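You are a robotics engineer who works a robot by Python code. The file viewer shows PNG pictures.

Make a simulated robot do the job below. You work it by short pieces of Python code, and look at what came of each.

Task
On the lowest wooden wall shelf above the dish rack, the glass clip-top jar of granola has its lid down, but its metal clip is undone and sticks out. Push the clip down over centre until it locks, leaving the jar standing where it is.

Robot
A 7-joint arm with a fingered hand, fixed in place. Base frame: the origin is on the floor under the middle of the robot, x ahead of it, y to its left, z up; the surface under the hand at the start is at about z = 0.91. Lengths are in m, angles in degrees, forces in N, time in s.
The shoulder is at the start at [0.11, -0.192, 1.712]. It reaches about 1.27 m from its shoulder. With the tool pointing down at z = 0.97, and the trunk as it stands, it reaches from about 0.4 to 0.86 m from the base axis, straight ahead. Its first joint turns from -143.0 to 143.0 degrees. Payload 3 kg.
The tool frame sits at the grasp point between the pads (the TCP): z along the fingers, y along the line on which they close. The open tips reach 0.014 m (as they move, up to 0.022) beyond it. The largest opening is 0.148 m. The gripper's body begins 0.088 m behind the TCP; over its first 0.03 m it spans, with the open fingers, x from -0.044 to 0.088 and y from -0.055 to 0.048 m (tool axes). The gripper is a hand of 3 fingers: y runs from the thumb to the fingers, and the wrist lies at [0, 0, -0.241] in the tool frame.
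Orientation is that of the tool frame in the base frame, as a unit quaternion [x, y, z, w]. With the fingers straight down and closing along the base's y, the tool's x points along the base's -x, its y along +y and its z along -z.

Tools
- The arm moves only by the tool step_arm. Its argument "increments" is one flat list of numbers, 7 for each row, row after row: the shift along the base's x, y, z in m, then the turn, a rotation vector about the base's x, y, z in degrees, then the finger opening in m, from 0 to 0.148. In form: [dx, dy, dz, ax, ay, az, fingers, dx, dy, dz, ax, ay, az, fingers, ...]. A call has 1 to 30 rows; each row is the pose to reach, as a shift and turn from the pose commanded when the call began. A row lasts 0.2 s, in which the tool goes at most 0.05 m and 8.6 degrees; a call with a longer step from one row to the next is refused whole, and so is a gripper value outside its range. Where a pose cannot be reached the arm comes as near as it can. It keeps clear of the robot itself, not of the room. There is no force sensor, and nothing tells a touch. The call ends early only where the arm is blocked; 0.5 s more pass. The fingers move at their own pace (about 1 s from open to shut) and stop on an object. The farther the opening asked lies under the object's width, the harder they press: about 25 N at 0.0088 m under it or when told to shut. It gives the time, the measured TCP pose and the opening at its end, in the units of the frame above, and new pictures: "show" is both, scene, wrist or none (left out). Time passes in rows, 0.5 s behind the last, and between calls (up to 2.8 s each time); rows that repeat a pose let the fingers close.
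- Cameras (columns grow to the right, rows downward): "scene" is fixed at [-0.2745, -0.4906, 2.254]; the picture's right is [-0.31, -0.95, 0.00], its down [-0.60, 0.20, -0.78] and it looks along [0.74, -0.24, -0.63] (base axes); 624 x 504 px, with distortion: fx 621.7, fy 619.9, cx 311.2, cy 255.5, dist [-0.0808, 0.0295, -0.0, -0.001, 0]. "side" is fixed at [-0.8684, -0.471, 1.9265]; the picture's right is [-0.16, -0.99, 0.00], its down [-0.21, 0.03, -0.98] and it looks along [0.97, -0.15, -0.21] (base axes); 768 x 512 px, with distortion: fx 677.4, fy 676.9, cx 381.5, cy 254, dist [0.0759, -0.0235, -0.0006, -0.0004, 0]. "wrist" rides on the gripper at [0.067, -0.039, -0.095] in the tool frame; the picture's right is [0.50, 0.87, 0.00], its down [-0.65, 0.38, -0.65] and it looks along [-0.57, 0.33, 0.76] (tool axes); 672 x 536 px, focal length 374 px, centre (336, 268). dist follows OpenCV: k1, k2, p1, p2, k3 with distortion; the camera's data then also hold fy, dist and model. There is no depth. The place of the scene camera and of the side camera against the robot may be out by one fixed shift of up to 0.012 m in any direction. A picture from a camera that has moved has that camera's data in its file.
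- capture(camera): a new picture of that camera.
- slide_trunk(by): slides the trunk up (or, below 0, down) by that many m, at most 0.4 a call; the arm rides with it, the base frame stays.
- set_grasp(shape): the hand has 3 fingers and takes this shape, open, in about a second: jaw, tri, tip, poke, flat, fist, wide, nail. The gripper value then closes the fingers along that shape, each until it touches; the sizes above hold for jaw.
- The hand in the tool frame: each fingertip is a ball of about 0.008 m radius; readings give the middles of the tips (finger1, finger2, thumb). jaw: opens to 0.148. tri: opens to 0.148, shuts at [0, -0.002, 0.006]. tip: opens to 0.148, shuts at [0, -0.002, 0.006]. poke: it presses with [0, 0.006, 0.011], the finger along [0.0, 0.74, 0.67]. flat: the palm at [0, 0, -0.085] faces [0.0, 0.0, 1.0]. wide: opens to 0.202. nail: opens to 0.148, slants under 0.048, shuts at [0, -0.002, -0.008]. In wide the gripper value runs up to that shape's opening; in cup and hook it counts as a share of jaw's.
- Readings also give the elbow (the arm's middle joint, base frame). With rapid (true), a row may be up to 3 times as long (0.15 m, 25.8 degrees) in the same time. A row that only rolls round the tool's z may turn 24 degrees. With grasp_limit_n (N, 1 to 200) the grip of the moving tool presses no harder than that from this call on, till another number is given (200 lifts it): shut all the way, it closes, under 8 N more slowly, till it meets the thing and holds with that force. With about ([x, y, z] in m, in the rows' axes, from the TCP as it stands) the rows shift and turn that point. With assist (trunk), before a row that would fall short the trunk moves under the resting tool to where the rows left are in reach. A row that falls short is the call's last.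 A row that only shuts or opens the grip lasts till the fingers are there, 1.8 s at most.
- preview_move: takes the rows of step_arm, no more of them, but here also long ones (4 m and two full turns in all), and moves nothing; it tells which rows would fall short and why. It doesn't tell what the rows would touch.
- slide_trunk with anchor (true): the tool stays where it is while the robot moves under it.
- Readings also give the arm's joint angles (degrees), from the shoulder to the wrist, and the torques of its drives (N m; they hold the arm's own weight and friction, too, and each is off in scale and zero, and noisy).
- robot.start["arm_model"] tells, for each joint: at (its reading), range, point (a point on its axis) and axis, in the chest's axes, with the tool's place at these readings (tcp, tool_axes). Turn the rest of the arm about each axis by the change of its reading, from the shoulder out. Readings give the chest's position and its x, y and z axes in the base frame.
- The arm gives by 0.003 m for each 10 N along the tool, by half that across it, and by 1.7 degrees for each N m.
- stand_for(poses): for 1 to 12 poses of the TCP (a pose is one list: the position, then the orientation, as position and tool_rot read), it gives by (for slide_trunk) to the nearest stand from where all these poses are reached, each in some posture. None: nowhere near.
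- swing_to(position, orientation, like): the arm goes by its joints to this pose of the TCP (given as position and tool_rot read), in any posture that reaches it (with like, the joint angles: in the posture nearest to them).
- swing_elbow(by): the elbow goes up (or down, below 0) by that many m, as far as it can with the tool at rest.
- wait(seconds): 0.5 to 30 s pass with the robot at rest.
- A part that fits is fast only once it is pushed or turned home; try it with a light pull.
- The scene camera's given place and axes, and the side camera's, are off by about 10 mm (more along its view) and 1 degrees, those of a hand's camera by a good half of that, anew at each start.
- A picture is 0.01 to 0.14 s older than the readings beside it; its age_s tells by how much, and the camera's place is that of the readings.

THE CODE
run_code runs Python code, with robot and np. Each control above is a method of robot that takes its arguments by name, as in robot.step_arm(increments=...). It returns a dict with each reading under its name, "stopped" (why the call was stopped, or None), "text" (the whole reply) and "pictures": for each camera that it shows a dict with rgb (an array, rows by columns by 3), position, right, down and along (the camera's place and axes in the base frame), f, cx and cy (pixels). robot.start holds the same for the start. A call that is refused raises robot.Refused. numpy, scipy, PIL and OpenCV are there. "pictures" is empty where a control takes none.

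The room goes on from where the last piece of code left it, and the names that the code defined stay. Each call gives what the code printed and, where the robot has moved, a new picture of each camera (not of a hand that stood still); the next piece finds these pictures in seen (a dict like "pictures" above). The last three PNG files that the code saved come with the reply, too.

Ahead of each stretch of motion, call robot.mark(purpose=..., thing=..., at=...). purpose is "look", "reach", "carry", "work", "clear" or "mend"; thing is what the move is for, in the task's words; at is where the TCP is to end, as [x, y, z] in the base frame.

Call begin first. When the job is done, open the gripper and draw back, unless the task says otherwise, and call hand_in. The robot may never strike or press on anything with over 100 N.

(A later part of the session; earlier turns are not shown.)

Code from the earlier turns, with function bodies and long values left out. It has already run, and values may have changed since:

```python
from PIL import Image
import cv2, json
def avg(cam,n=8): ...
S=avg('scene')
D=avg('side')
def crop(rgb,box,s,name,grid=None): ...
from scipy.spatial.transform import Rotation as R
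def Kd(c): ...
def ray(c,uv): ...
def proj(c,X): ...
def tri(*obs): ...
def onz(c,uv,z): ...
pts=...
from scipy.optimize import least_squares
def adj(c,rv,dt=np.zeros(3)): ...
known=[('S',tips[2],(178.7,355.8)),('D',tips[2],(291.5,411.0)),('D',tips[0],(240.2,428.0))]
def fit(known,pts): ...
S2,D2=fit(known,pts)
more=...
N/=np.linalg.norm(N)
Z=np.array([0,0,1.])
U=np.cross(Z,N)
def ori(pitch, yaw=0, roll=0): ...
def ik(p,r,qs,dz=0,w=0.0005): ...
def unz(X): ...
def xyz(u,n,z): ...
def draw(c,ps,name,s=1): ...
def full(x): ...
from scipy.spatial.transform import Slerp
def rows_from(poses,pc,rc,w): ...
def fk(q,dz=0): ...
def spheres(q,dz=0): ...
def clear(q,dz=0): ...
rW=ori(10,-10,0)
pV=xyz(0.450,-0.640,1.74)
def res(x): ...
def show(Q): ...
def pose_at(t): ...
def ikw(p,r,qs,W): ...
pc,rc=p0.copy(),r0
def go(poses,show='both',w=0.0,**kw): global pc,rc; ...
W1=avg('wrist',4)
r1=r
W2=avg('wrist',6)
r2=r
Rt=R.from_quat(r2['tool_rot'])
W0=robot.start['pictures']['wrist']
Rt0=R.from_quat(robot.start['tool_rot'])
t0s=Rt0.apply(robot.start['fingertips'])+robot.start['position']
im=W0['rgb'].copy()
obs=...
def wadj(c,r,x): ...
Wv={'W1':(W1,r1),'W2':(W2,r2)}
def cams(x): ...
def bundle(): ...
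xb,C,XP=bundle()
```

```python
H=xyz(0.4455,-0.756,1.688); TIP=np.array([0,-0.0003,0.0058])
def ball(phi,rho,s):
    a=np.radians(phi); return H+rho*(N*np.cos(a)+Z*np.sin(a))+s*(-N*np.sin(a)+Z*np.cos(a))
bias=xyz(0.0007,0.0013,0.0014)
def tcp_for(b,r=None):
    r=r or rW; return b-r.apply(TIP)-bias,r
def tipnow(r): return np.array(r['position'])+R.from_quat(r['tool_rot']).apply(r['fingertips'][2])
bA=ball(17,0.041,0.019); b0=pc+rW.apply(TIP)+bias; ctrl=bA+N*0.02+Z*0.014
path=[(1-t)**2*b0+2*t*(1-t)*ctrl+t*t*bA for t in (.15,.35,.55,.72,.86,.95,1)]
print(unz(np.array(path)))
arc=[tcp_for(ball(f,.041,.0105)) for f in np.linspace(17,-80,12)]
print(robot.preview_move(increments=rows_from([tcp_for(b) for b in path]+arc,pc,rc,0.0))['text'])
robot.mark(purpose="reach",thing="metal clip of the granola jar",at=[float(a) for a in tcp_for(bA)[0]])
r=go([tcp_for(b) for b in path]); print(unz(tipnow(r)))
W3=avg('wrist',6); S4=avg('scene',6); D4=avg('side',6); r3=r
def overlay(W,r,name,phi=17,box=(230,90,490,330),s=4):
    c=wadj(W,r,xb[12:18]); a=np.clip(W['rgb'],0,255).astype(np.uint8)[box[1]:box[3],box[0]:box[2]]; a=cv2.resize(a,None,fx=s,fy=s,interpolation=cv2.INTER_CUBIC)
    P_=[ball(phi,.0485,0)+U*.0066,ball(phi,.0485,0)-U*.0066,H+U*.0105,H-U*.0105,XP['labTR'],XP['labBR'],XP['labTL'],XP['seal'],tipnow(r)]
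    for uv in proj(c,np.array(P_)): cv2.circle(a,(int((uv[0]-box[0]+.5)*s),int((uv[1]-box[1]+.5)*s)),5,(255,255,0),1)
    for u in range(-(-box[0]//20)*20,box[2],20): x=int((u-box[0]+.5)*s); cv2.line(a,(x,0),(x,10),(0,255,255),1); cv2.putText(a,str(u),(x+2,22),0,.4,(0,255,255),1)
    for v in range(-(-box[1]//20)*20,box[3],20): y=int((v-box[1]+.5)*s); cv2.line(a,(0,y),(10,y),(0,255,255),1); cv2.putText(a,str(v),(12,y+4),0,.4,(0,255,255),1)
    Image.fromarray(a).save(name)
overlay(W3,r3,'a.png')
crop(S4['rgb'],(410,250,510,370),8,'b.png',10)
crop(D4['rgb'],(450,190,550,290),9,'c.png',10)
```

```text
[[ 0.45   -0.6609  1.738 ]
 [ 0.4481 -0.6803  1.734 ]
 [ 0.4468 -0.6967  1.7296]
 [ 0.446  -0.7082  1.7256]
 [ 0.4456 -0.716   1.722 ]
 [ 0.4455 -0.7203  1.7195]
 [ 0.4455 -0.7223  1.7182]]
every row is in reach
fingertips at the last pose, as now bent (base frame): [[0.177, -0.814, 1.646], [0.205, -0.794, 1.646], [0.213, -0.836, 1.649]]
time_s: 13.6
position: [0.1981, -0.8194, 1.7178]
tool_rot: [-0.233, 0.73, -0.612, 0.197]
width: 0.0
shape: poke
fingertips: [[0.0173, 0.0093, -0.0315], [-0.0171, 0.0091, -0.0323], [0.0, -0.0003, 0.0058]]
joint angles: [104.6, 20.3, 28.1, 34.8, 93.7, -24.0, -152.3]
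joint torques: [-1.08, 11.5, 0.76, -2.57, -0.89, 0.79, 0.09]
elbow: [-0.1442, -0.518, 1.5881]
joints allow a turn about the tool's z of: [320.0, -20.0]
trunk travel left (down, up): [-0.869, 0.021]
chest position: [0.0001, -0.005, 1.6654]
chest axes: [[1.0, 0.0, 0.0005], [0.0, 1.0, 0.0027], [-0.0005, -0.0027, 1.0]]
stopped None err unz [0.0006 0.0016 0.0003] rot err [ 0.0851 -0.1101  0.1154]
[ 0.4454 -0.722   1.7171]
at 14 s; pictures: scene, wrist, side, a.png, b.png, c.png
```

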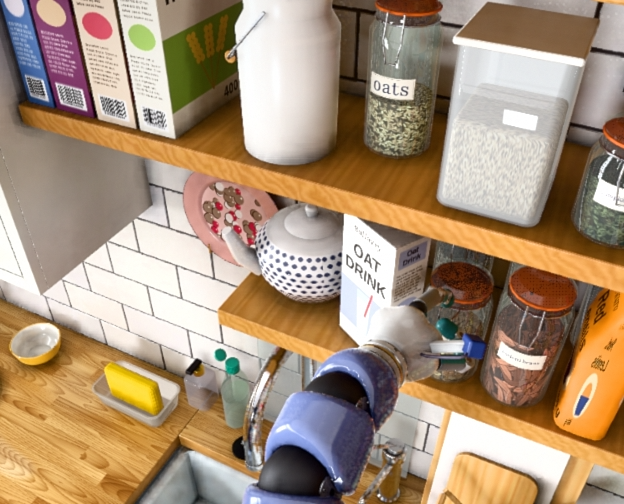

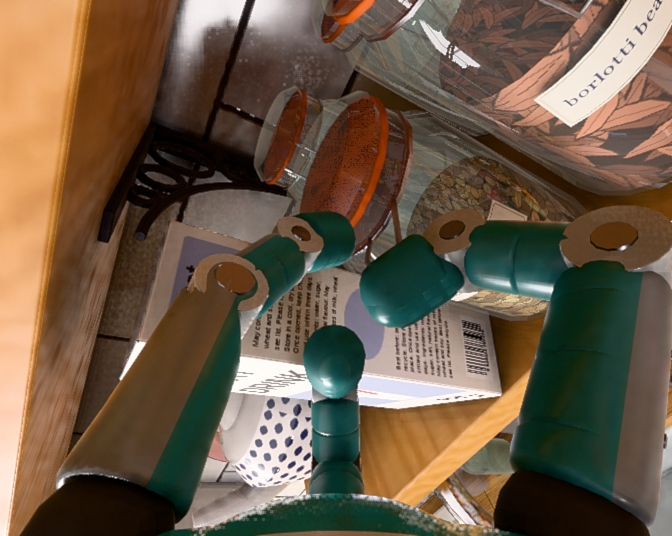

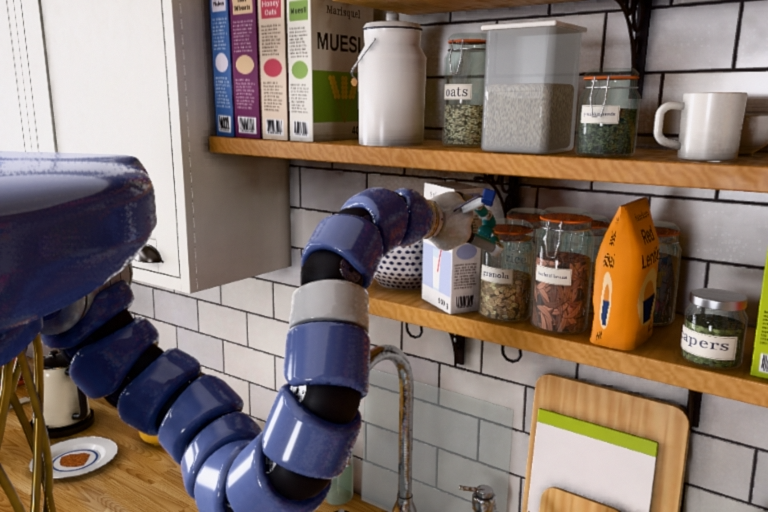

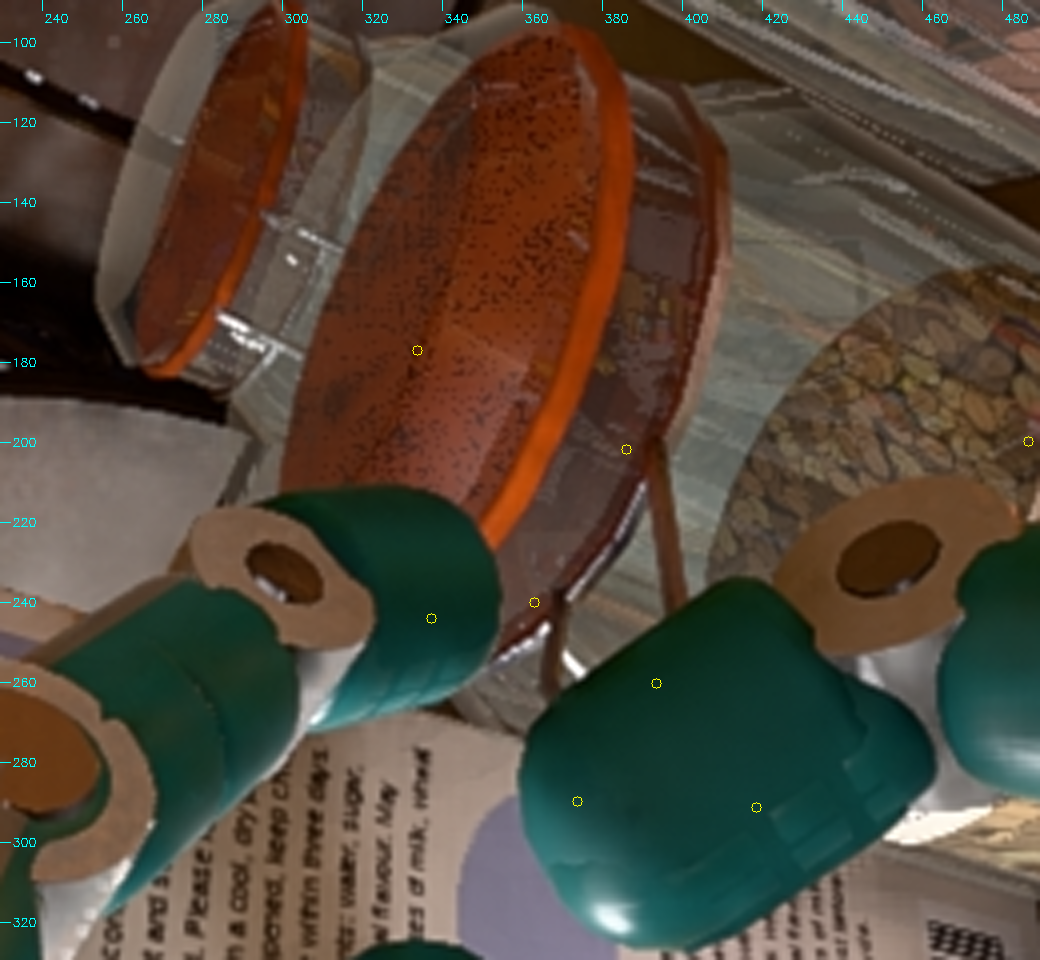

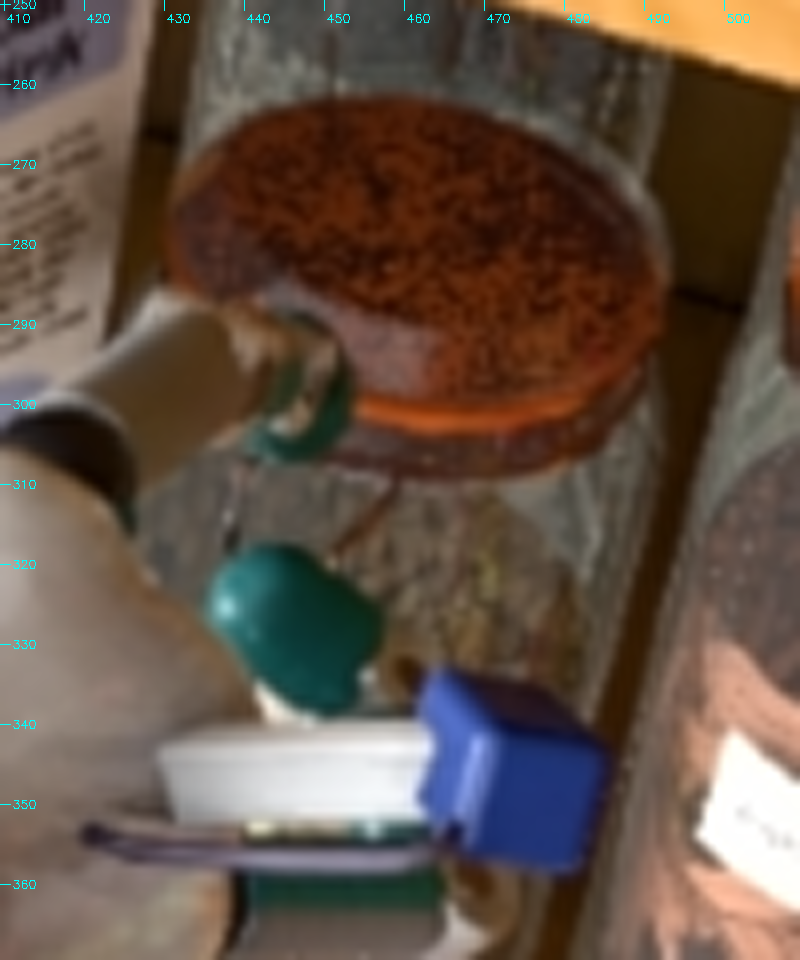

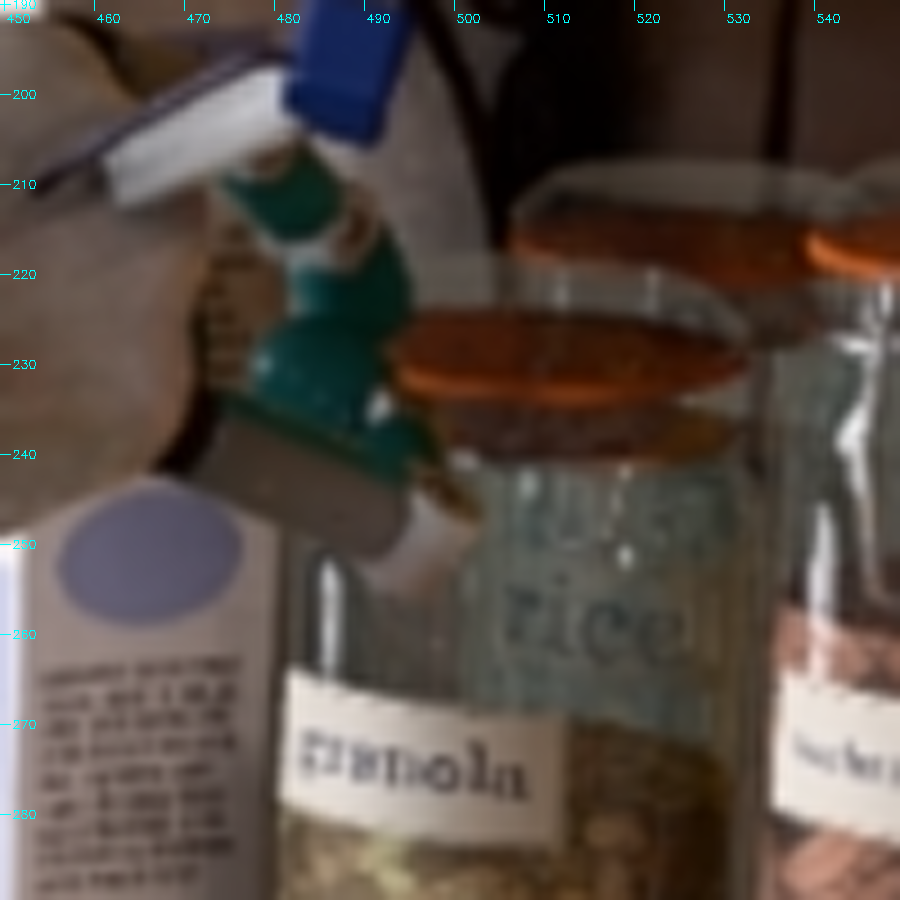

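```python
Wv['W3']=(W3,r3)
crop(W3['rgb'],(440,60,672,420),3,'a.png',20)
obs['hL']['W3']=(369,239.5); obs['hR']['W3']=(393,202)
obs['labTR']['W3']=(492,199.5); obs['bTL']['W3']=(534,99); obs['bBL']['W3']=(570,126); obs['oatFB']['W3']=(501.5,395.5); obs['oatRB']['W3']=(487.5,313); obs['oatTR']['W3']=(172,221)
xb,C,XP=bundle()
print(proj(C['S'],tipnow(r3)),proj(C['D'],tipnow(r3)),proj(C['W3'],tipnow(r3)))
print('visual tip',unz(tri((C['S'],(446,299.5)),(C['D'],(488.5,222)),(C['W3'],(329,238)))[0]),unz(tipnow(r3)))
```

```text
cost 30.02753458746726 [-1.0058  0.7343  0.4428] [ 0.     -0.0036 -0.0032]
labTR [ 0.4769 -0.7527  1.6399] {'S': [-0.2, 0.2], 'D': [-0.1, 0.0], 'W2': [0.6, -0.8], 'W3': [-0.9, -0.1]}
labBR [ 0.4769 -0.7538  1.6129] {'S': [-0.3, -0.1], 'D': [0.3, -0.1], 'W2': [0.7, 0.1]}
labTL [ 0.4171 -0.7552  1.6384] {'S': [-0.2, -0.0], 'D': [-0.1, 0.3], 'W2': [-0.4, 0.4], 'W1': [-0.1, -0.9]}
labBL [ 0.4172 -0.7534  1.6129] {'S': [-0.4, 0.0], 'D': [0.0, 0.1], 'W1': [-0.1, -0.7]}
oatFB [ 0.3691 -0.733   1.544 ] {'S': [-0.2, 0.0], 'D': [-0.3, -0.2], 'W1': [0.3, -1.0], 'W2': [1.4, 0.5], 'W3': [-0.8, -0.6]}
oatLB [ 0.2732 -0.7908  1.5411] {'S': [0.1, -0.0], 'D': [-0.1, 0.1], 'W1': [-0.2, -0.1], 'W2': [-0.0, 0.3]}
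oatRB [ 0.3991 -0.7836  1.5431] {'S': [-0.2, 0.2], 'W1': [-0.1, -0.5], 'W3': [-0.3, -0.2]}
oatTR [ 0.4017 -0.7808  1.7672] {'S': [1.0, -0.3], 'D': [0.2, 0.3], 'W2': [2.2, 0.4], 'W3': [-1.5, 1.7]}
oatFT [ 0.3676 -0.738   1.7678] {'S': [-0.3, -0.1], 'D': [-1.1, 0.0], 'W1': [0.2, -2.2]}
oatTL [ 0.2788 -0.7822  1.7659] {'S': [0.5, -0.3], 'D': [-0.4, 1.6], 'W1': [-0.6, 0.6]}
straw [ 0.3251 -0.7602  1.6098] {'S': [-0.0, -0.0], 'D': [-0.1, 0.1], 'W1': [-0.3, -0.8], 'W2': [0.2, 0.7]}
bTL [ 0.5187 -0.7521  1.6549] {'S': [-0.1, 0.7], 'D': [0.5, -0.3], 'W2': [0.9, -0.7], 'W3': [-1.2, 0.6]}
bBL [ 0.5186 -0.7518  1.6287] {'S': [0.3, -0.0], 'D': [0.2, -0.3], 'W2': [0.7, 0.3], 'W3': [-0.2, 0.9]}
bclipL [ 0.5416 -0.7387  1.6728] {'S': [0.5, -0.2], 'D': [-0.4, -0.0], 'W2': [0.5, 0.5]}
bclipR [ 0.5532 -0.7385  1.6728] {'S': [-0.1, -0.2], 'D': [-0.1, 0.0], 'W2': [0.5, -0.1]}
endL [ 0.4396 -0.7076  1.7019] {'S': [-0.2, -0.0], 'D': [0.3, -0.2], 'W2': [0.4, 0.3]}
endR [ 0.4527 -0.7065  1.7021] {'S': [-0.3, -0.1], 'D': [0.2, -0.3], 'W2': [0.7, -0.0]}
hL [ 0.437  -0.7549  1.6865] {'S': [-0.4, 0.3], 'W2': [0.6, 0.2], 'W3': [-0.9, -1.3]}
hR [ 0.458  -0.7519  1.6876] {'S': [0.1, 0.1], 'W2': [1.4, 0.4], 'W3': [-1.2, -0.1]}
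kneeL [ 0.4356 -0.7335  1.696 ] {'S': [0.3, -0.1], 'W2': [0.0, 1.1]}
seal [ 0.4484 -0.791   1.699 ] {'S': [0.2, 0.1], 'D': [0.2, 0.1], 'W2': [-1.4, 1.1]}
shelfC [ 0.0834 -0.7349  1.5404] {'S': [0.2, -0.0], 'D': [-0.2, 0.0]}
ushelfC [-0.2668 -0.7533  1.8285] {'S': [-0.2, 0.0], 'D': [0.2, 0.0]}
cabC [-0.2702 -0.6755  1.4847] {'S': [0.6, -0.1], 'D': [-1.1, -0.1]}
cabB [-0.2597 -0.9964  1.4897] {'S': [-0.5, 0.1], 'D': [0.8, -0.0]}
[[446.7558 304.6692]] [[489.3809 224.3594]] [[338.7174 243.0916]]
visual tip [ 0.4424 -0.7274  1.7194] [ 0.4454 -0.722   1.7171]
at 14 s; pictures: a.png
```

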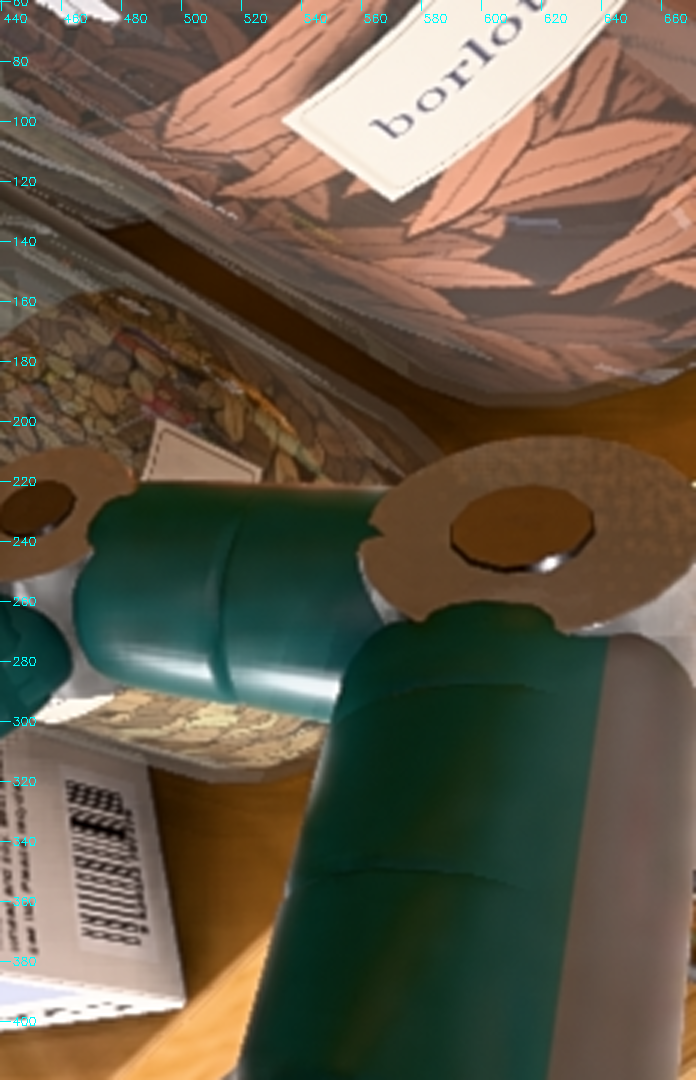

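```python
H=xyz(0.4478,-0.7533,1.6872); bias=xyz(0.0006,0.0015,0.0003)
robot.mark(purpose="work",thing="metal clip of the granola jar",at=[float(a) for a in tcp_for(ball(-76,.041,.0105))[0]])
path=[ball(17,.041,.014)]+[ball(f,.041,.0105) for f in np.linspace(15,-27,8)]
print(unz(np.array(path)))
r=go([tcp_for(b) for b in path]); print(unz(tipnow(r)))
def look(r,phi):
    global Wn,Sn,Dn
    Wn=avg('wrist',4); Sn=avg('scene',4); Dn=avg('side',4)
    overlay(Wn,r,'a.png',phi,box=(200,60,500,330))
    for im0,im1,box,s,nm in((S,Sn,(405,250,510,390),5,'b.png'),(D,Dn,(460,205,550,330),6,'c.png')):
        f=lambda c: cv2.resize(np.clip(c['rgb'],0,255).astype(np.uint8)[box[1]:box[3],box[0]:box[2]],None,fx=s,fy=s,interpolation=cv2.INTER_CUBIC)
        Image.fromarray(np.hstack([f(im0),f(im1)])).save(nm)
look(r,-27)
```

```text
[[ 0.4478 -0.7182  1.7126]
 [ 0.4478 -0.7164  1.708 ]
 [ 0.4478 -0.7144  1.704 ]
 [ 0.4478 -0.7129  1.6998]
 [ 0.4478 -0.7118  1.6955]
 [ 0.4478 -0.7112  1.6912]
 [ 0.4478 -0.711   1.6867]
 [ 0.4478 -0.7113  1.6823]
 [ 0.4478 -0.712   1.6779]]
time_s: 16.6
position: [0.1908, -0.814, 1.6798]
tool_rot: [-0.233, 0.73, -0.612, 0.197]
width: 0.0
shape: poke
fingertips: [[0.0173, 0.0093, -0.0315], [-0.0171, 0.0091, -0.0323], [0.0, -0.0003, 0.0058]]
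joint angles: [108.6, 18.0, 28.1, 36.1, 92.6, -22.1, -153.0]
joint torques: [0.31, 11.13, -0.41, -1.69, -0.68, 0.85, 0.0]
elbow: [-0.1561, -0.4947, 1.5588]
joints allow a turn about the tool's z of: [340.0, -10.0]
trunk travel left (down, up): [-0.869, 0.021]
chest position: [-0.0022, -0.0041, 1.676]
chest axes: [[1.0, 0.0, 0.0005], [0.0, 1.0, 0.0026], [-0.0005, -0.0026, 1.0]]
stopped None err unz [-0.0005  0.0005  0.0014] rot err [ 0.0851 -0.1101  0.1154]
[ 0.4467 -0.713   1.6791]
at 17 s; pictures: scene, wrist, side, a.png, b.png, c.png
```

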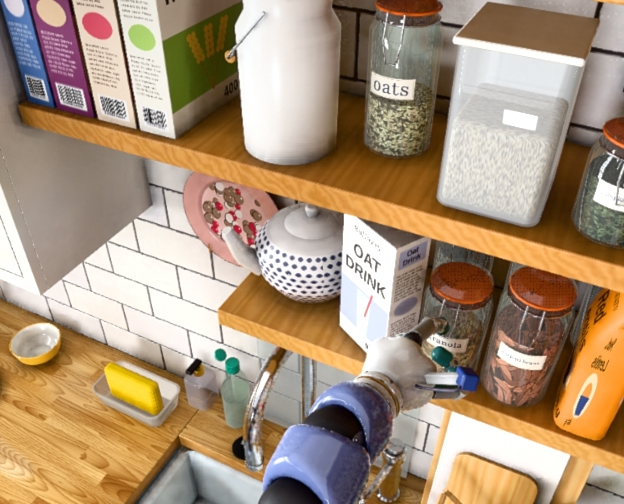

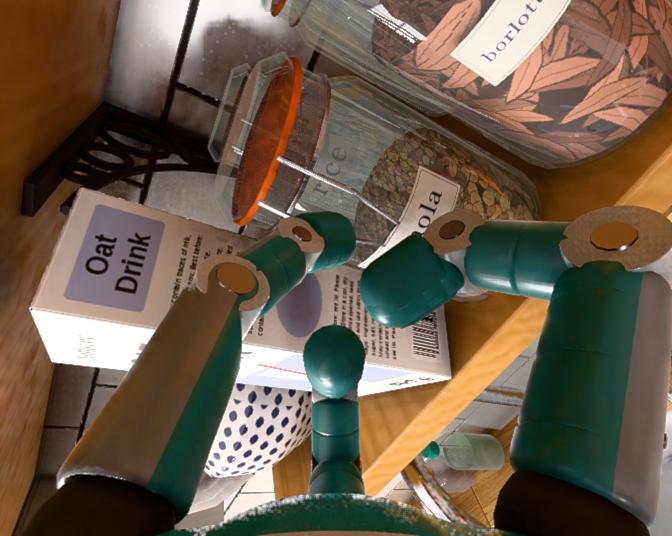

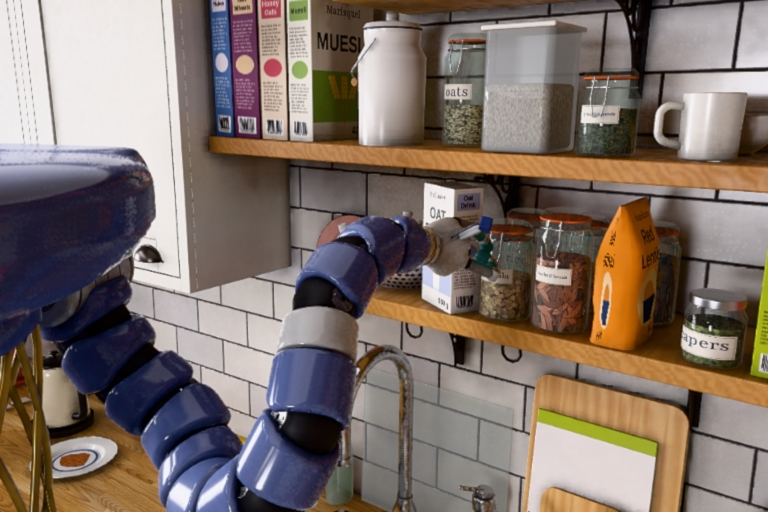

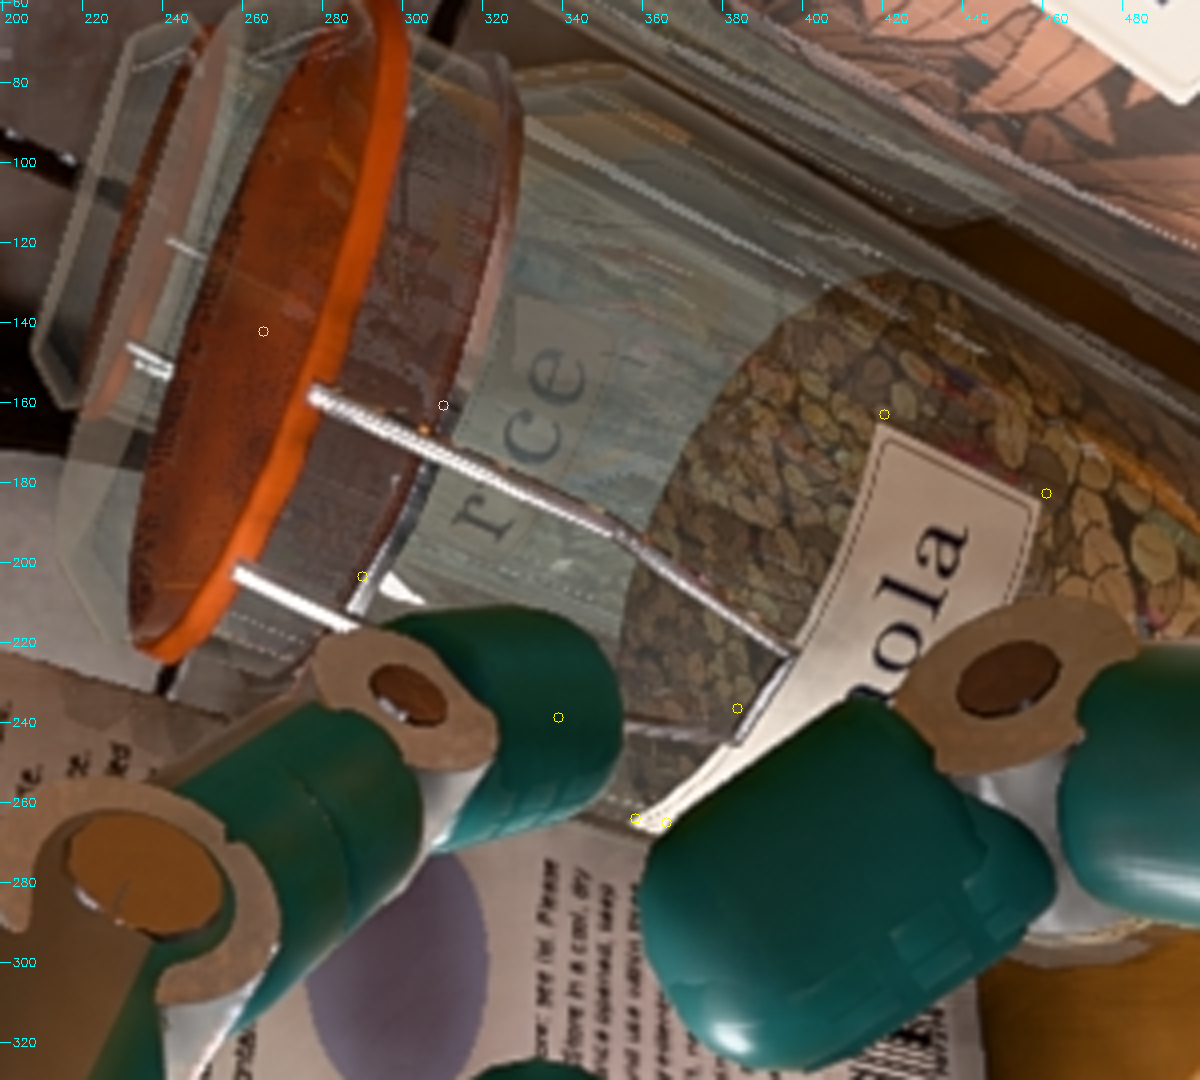

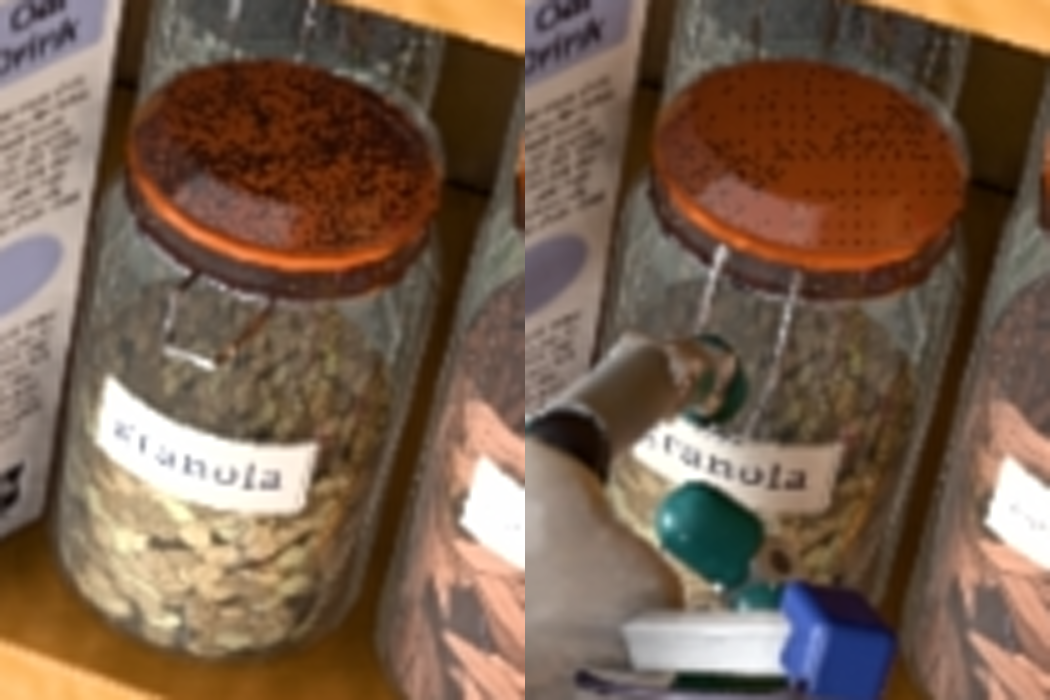

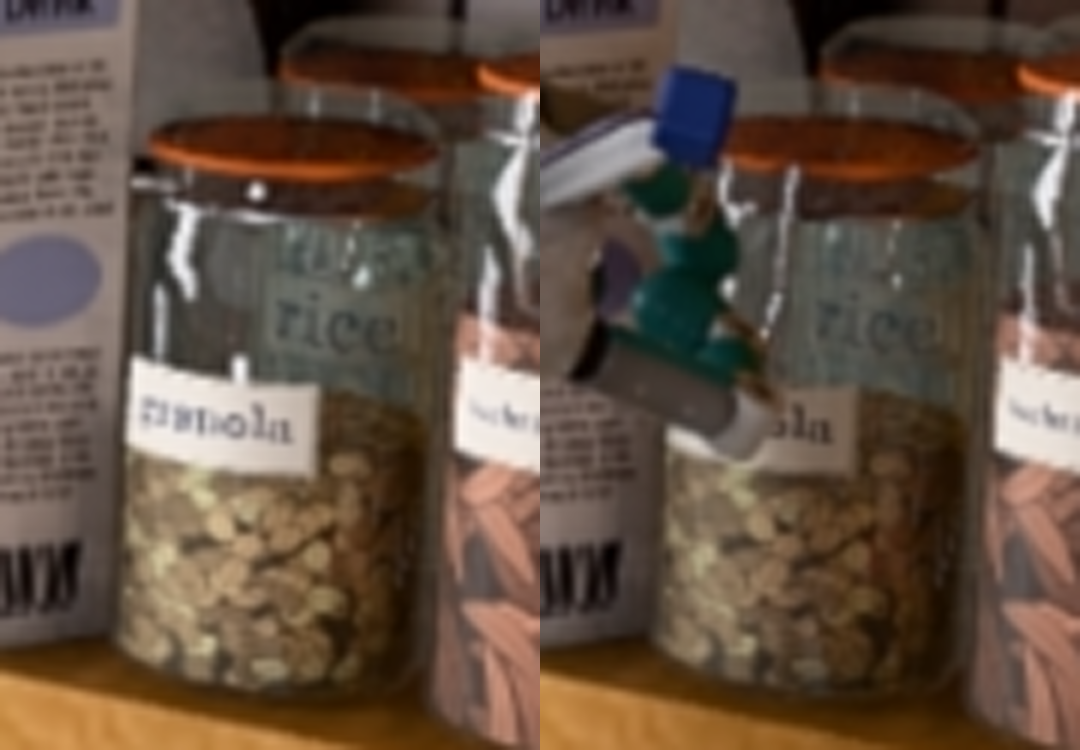

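```python
r4=r; W4=Wn
c=wadj(W4,r4,xb[12:18])
def onu(c,uv,u):
    o,v=ray(c,uv); return o+v*(u-o@U)/(v@U)
for nm,uv,u in(('endR',(397,223.5),.4527),('endL',(383,245.5),.4396),('topR',(277,158),.458),('topL',(258.5,202),.437),('kneeR',(353,191.5),.458),('hingeR',(307,170),.458)):
    X=onu(c,uv,u); d=unz(X-H); print(nm,unz(X),'angle',np.degrees(np.arctan2(d[2],d[1])).round(1),'len',np.hypot(d[1],d[2]).round(4))
print('endR',unz(tri((c,(397,223.5)),(C['S'],(449.5,336.5)))[0]))
print('topR',unz(tri((c,(277,158)),(C['S'],(459.5,304.5)),(C['D'],(501.8,233)))[0]))
print('bean topR',unz(tri((C['S'],(543.8,311)),(C['D'],(560.7,221.5)))[0]),'bean endR',unz(XP['bclipR']))
crop(Dn['rgb'],(475,205,595,290),10,'a.png',10)
crop(Sn['rgb'],(420,260,570,360),8,'b.png',10)
```

```text
endR [ 0.4527 -0.7339  1.6464] angle -64.6 len 0.0452
endL [ 0.4396 -0.7367  1.6444] angle -68.8 len 0.0459
topR [ 0.458  -0.7394  1.704 ] angle 50.4 len 0.0219
topL [ 0.437  -0.7442  1.7027] angle 59.7 len 0.0179
kneeR [ 0.458  -0.7359  1.6717] angle -41.7 len 0.0233
hingeR [ 0.458  -0.7396  1.6916] angle 17.7 len 0.0144
endR [ 0.4526 -0.7397  1.644 ]
topR [ 0.4569 -0.7463  1.7011]
bean topR [ 0.5573 -0.7466  1.7308] bean endR [ 0.5532 -0.7385  1.6728]
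at 17 s; pictures: a.png, b.png
```

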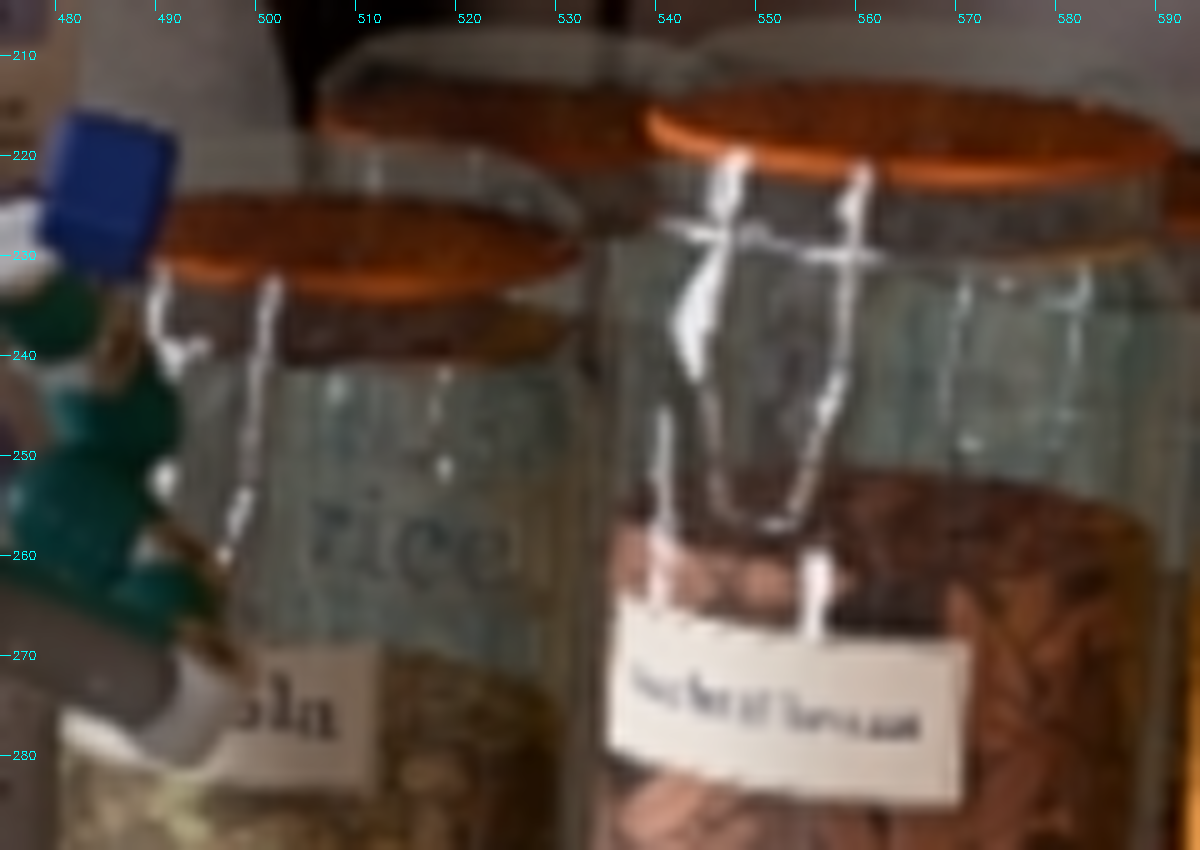

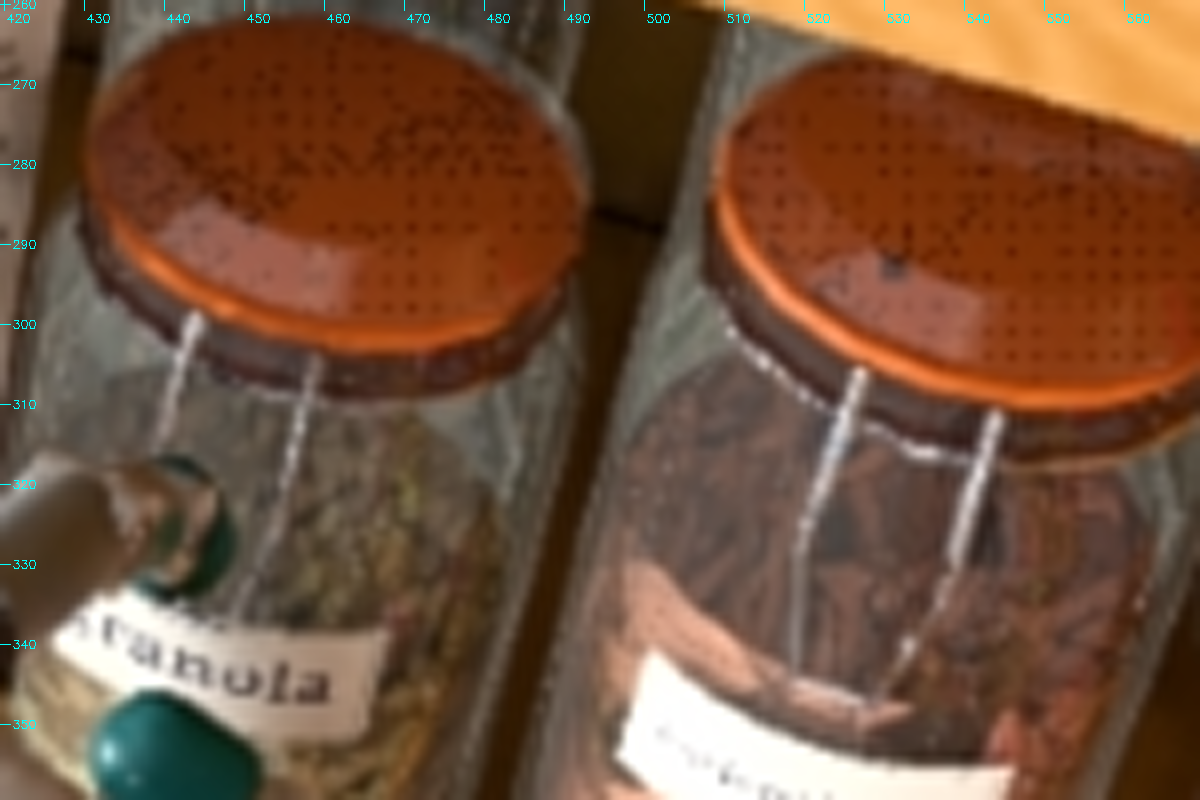

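```python
pe=pc+N*0.085+Z*0.015
poses=[(pc+(pe-pc)*t,rc) for t in (.12,.35,.62,.86,1)]
pv=robot.preview_move(increments=rows_from(poses,pc,rc,0.0)); print(pv['text'])
if 'every row is in reach' in pv['text']:
    robot.mark(purpose="clear",thing="metal clip of the granola jar",at=[float(a) for a in pe])
    r=go(poses)
    r=robot.set_grasp(shape="jaw"); print(r['text'])
    Wn=avg('wrist',4); Sn=avg('scene',4); Dn=avg('side',4)
    crop(Wn['rgb'],(200,0,540,300),3,'a.png')
    for im0,im1,box,s,nm in((S,Sn,(330,200,624,440),2,'b.png'),(D,Dn,(410,170,660,350),3,'c.png')):
        f=lambda c: cv2.resize(np.clip(c['rgb'],0,255).astype(np.uint8)[box[1]:box[3],box[0]:box[2]],None,fx=s,fy=s,interpolation=cv2.INTER_CUBIC)
        Image.fromarray(np.hstack([f(im0),f(im1)])).save(nm)
```

```text
would fall short: row 3, 4, 5 (row 3: joint 4 at its end (1 is at the shoulder); short by 0.01 m and 0.0 degrees; the last pose is in reach with the trunk moved by -0.05 m; with assist the robot looks for a place from which the rows are in reach)
fingertips at the last pose, as now bent (base frame): [[0.096, -0.737, 1.691], [0.124, -0.718, 1.691], [0.132, -0.759, 1.693]]
at 17 s; pictures: scene, wrist, side
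```

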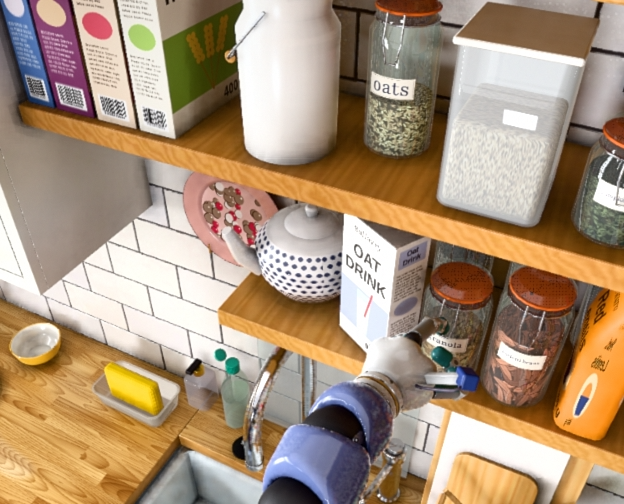

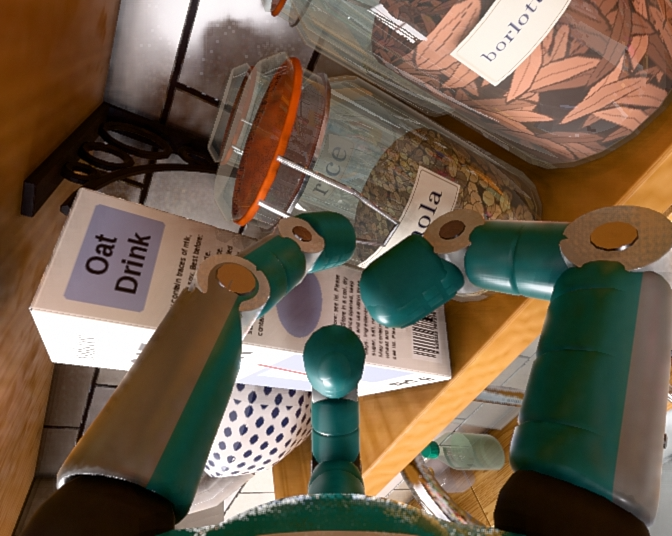

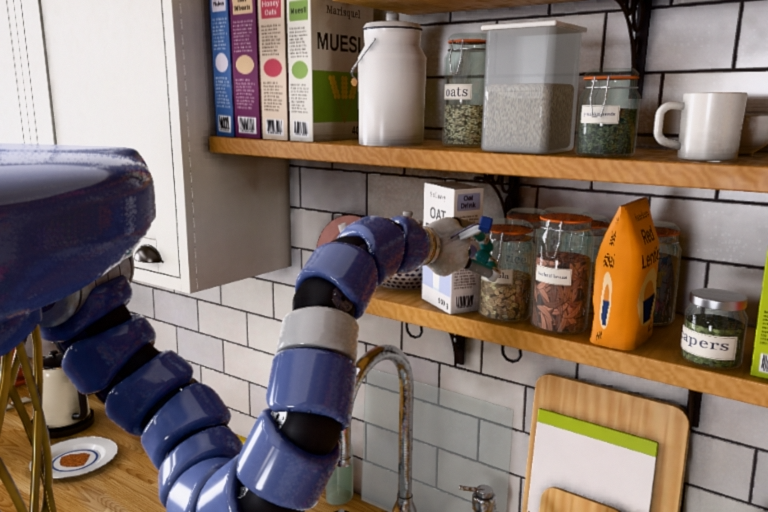

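```python
done=False
for pe,re in ((xyz(.44,-.625,1.71),ori(18,-3,0)),(xyz(.44,-.63,1.73),ori(18,-5,0)),(pV,rW)):
    s_=Slerp([0,1],R.concatenate([rc,re]))
    poses=[(pc+(pe-pc)*t,s_(t)) for t in (.1,.3,.55,.78,.93,1)]
    pv=robot.preview_move(increments=rows_from(poses,pc,rc,0.0)); print(pv['text'])
    if 'every row is in reach' in pv['text']: done=True; break
if done:
    robot.mark(purpose="clear",thing="metal clip of the granola jar",at=[float(a) for a in pe])
    r=go(poses)
    r=robot.set_grasp(shape="jaw"); print(r['text'])
    Wn=avg('wrist',4); Sn=avg('scene',4); Dn=avg('side',4)
    crop(Wn['rgb'],(180,0,540,300),3,'a.png')
    for im0,im1,box,s,nm in((S,Sn,(330,200,624,440),2,'b.png'),(D,Dn,(410,170,660,350),3,'c.png')):
        f=lambda c: cv2.resize(np.clip(c['rgb'],0,255).astype(np.uint8)[box[1]:box[3],box[0]:box[2]],None,fx=s,fy=s,interpolation=cv2.INTER_CUBIC)
        Image.fromarray(np.hstack([f(im0),f(im1)])).save(nm)
```

```text
every row is in reach
fingertips at the last pose, as now bent (base frame): [[0.1, -0.738, 1.712], [0.125, -0.715, 1.712], [0.139, -0.756, 1.709]]
time_s: 18.2
position: [0.1351, -0.7525, 1.7108]
tool_rot: [-0.293, 0.754, -0.548, 0.214]
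width: 0.0
shape: poke
fingertips: [[0.0173, 0.0093, -0.0315], [-0.0171, 0.0091, -0.0323], [0.0, -0.0003, 0.0058]]
joint angles: [120.7, 21.4, 17.7, 34.0, 105.4, -29.1, -160.6]
joint torques: [-1.29, 10.92, -0.27, -1.18, -0.59, 0.98, 0.17]
elbow: [-0.209, -0.4962, 1.5962]
joints allow a turn about the tool's z of: [340.0, -10.0]
trunk travel left (down, up): [-0.879, 0.011]
chest position: [-0.0027, -0.004, 1.676]
chest axes: [[1.0, 0.0, 0.0008], [0.0, 1.0, 0.0026], [-0.0008, -0.0026, 1.0]]
stopped None err unz [0.001  0.0005 0.0008] rot err [ 0.0215 -0.1033  0.1324]
time_s: 19.1
position: [0.1354, -0.7527, 1.7109]
tool_rot: [-0.293, 0.754, -0.548, 0.214]
width: 0.1448
shape: jaw
fingertips: [[0.0682, 0.0394, 0.0067], [-0.0675, 0.0392, 0.007], [0.0003, -0.0766, 0.0075]]
joint angles: [120.7, 21.4, 17.7, 34.0, 105.4, -29.1, -160.6]
joint torques: [-0.14, 11.3, -0.22, -1.82, -0.58, 0.95, 0.14]
elbow: [-0.209, -0.4962, 1.5962]
trunk travel left (down, up): [-0.879, 0.011]
chest position: [-0.0026, -0.004, 1.676]
chest axes: [[1.0, 0.0, 0.0008], [0.0, 1.0, 0.0026], [-0.0008, -0.0026, 1.0]]
at 19 s; pictures: scene, wrist, side, a.png, b.png, c.png
```

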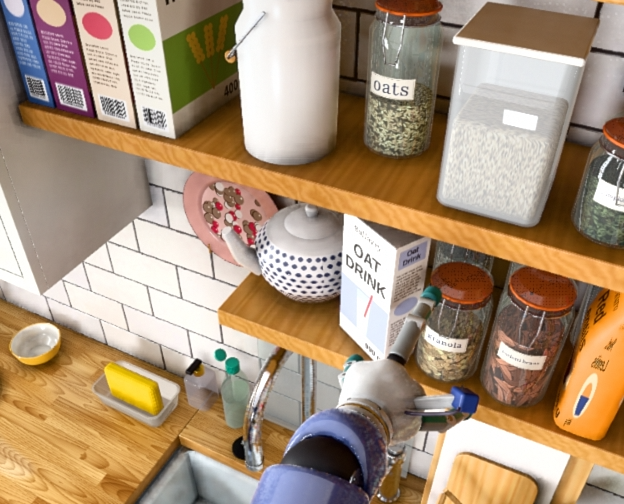

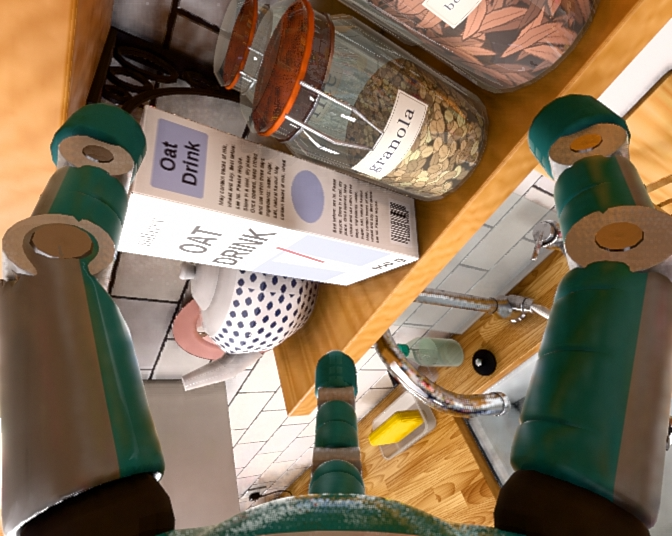

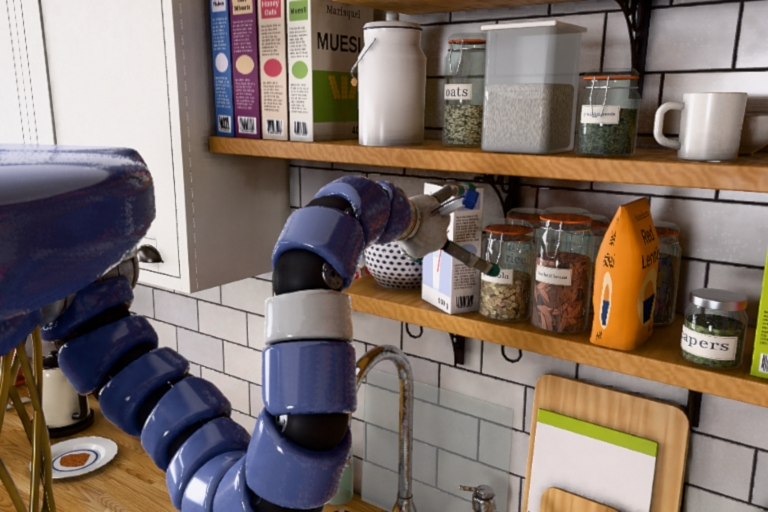

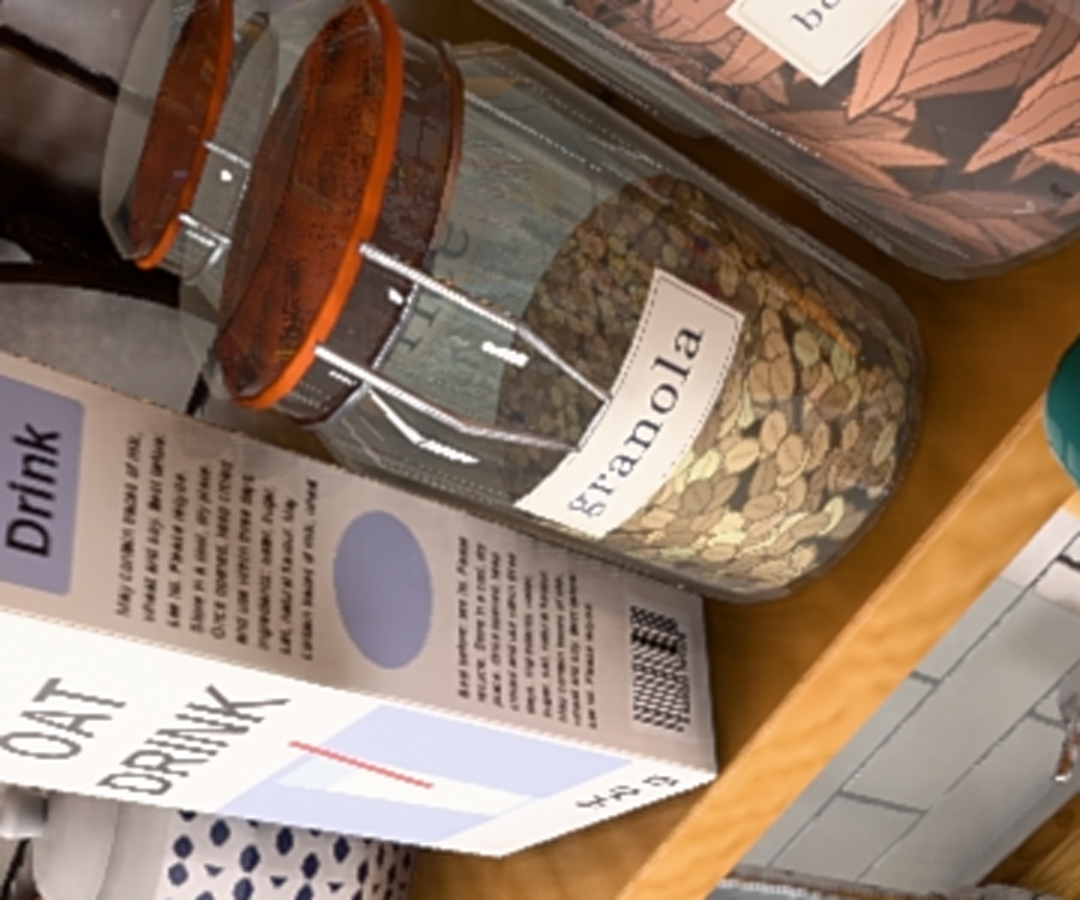

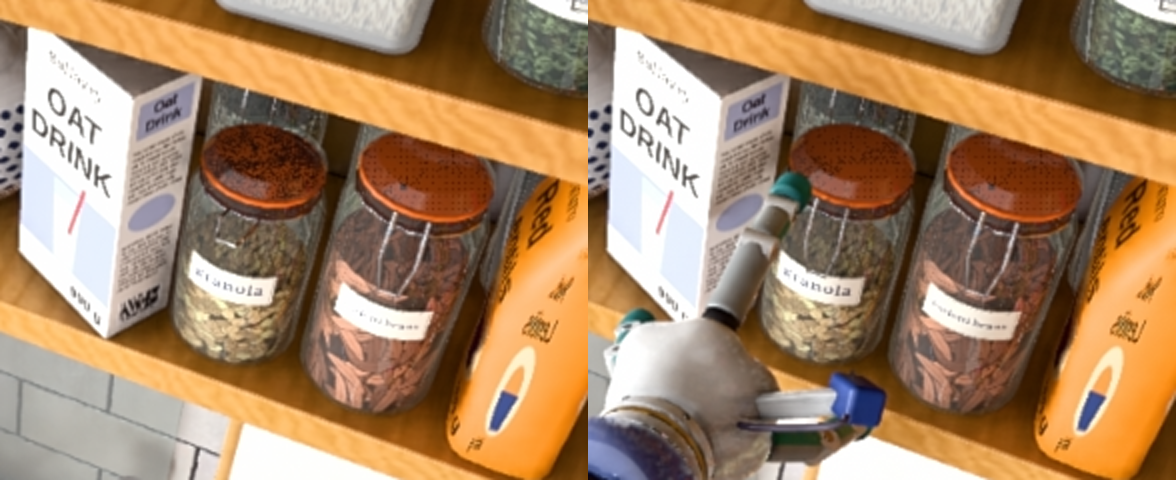

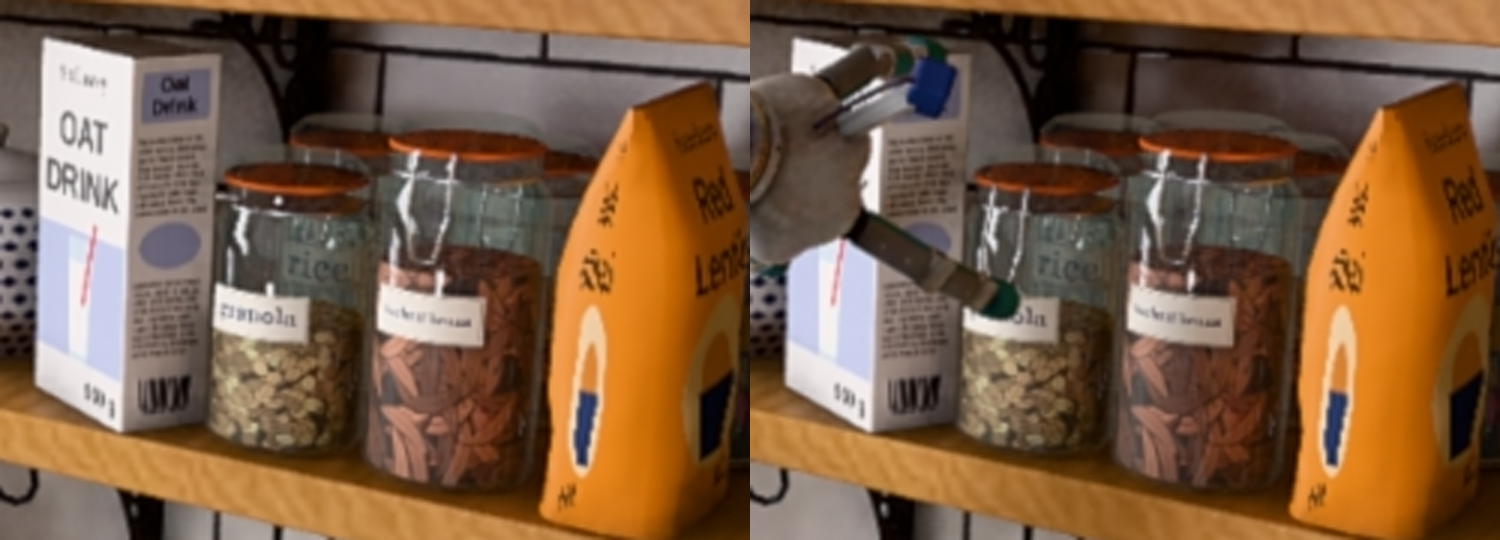

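Request:
hand_in()

```text
Handed in.
```

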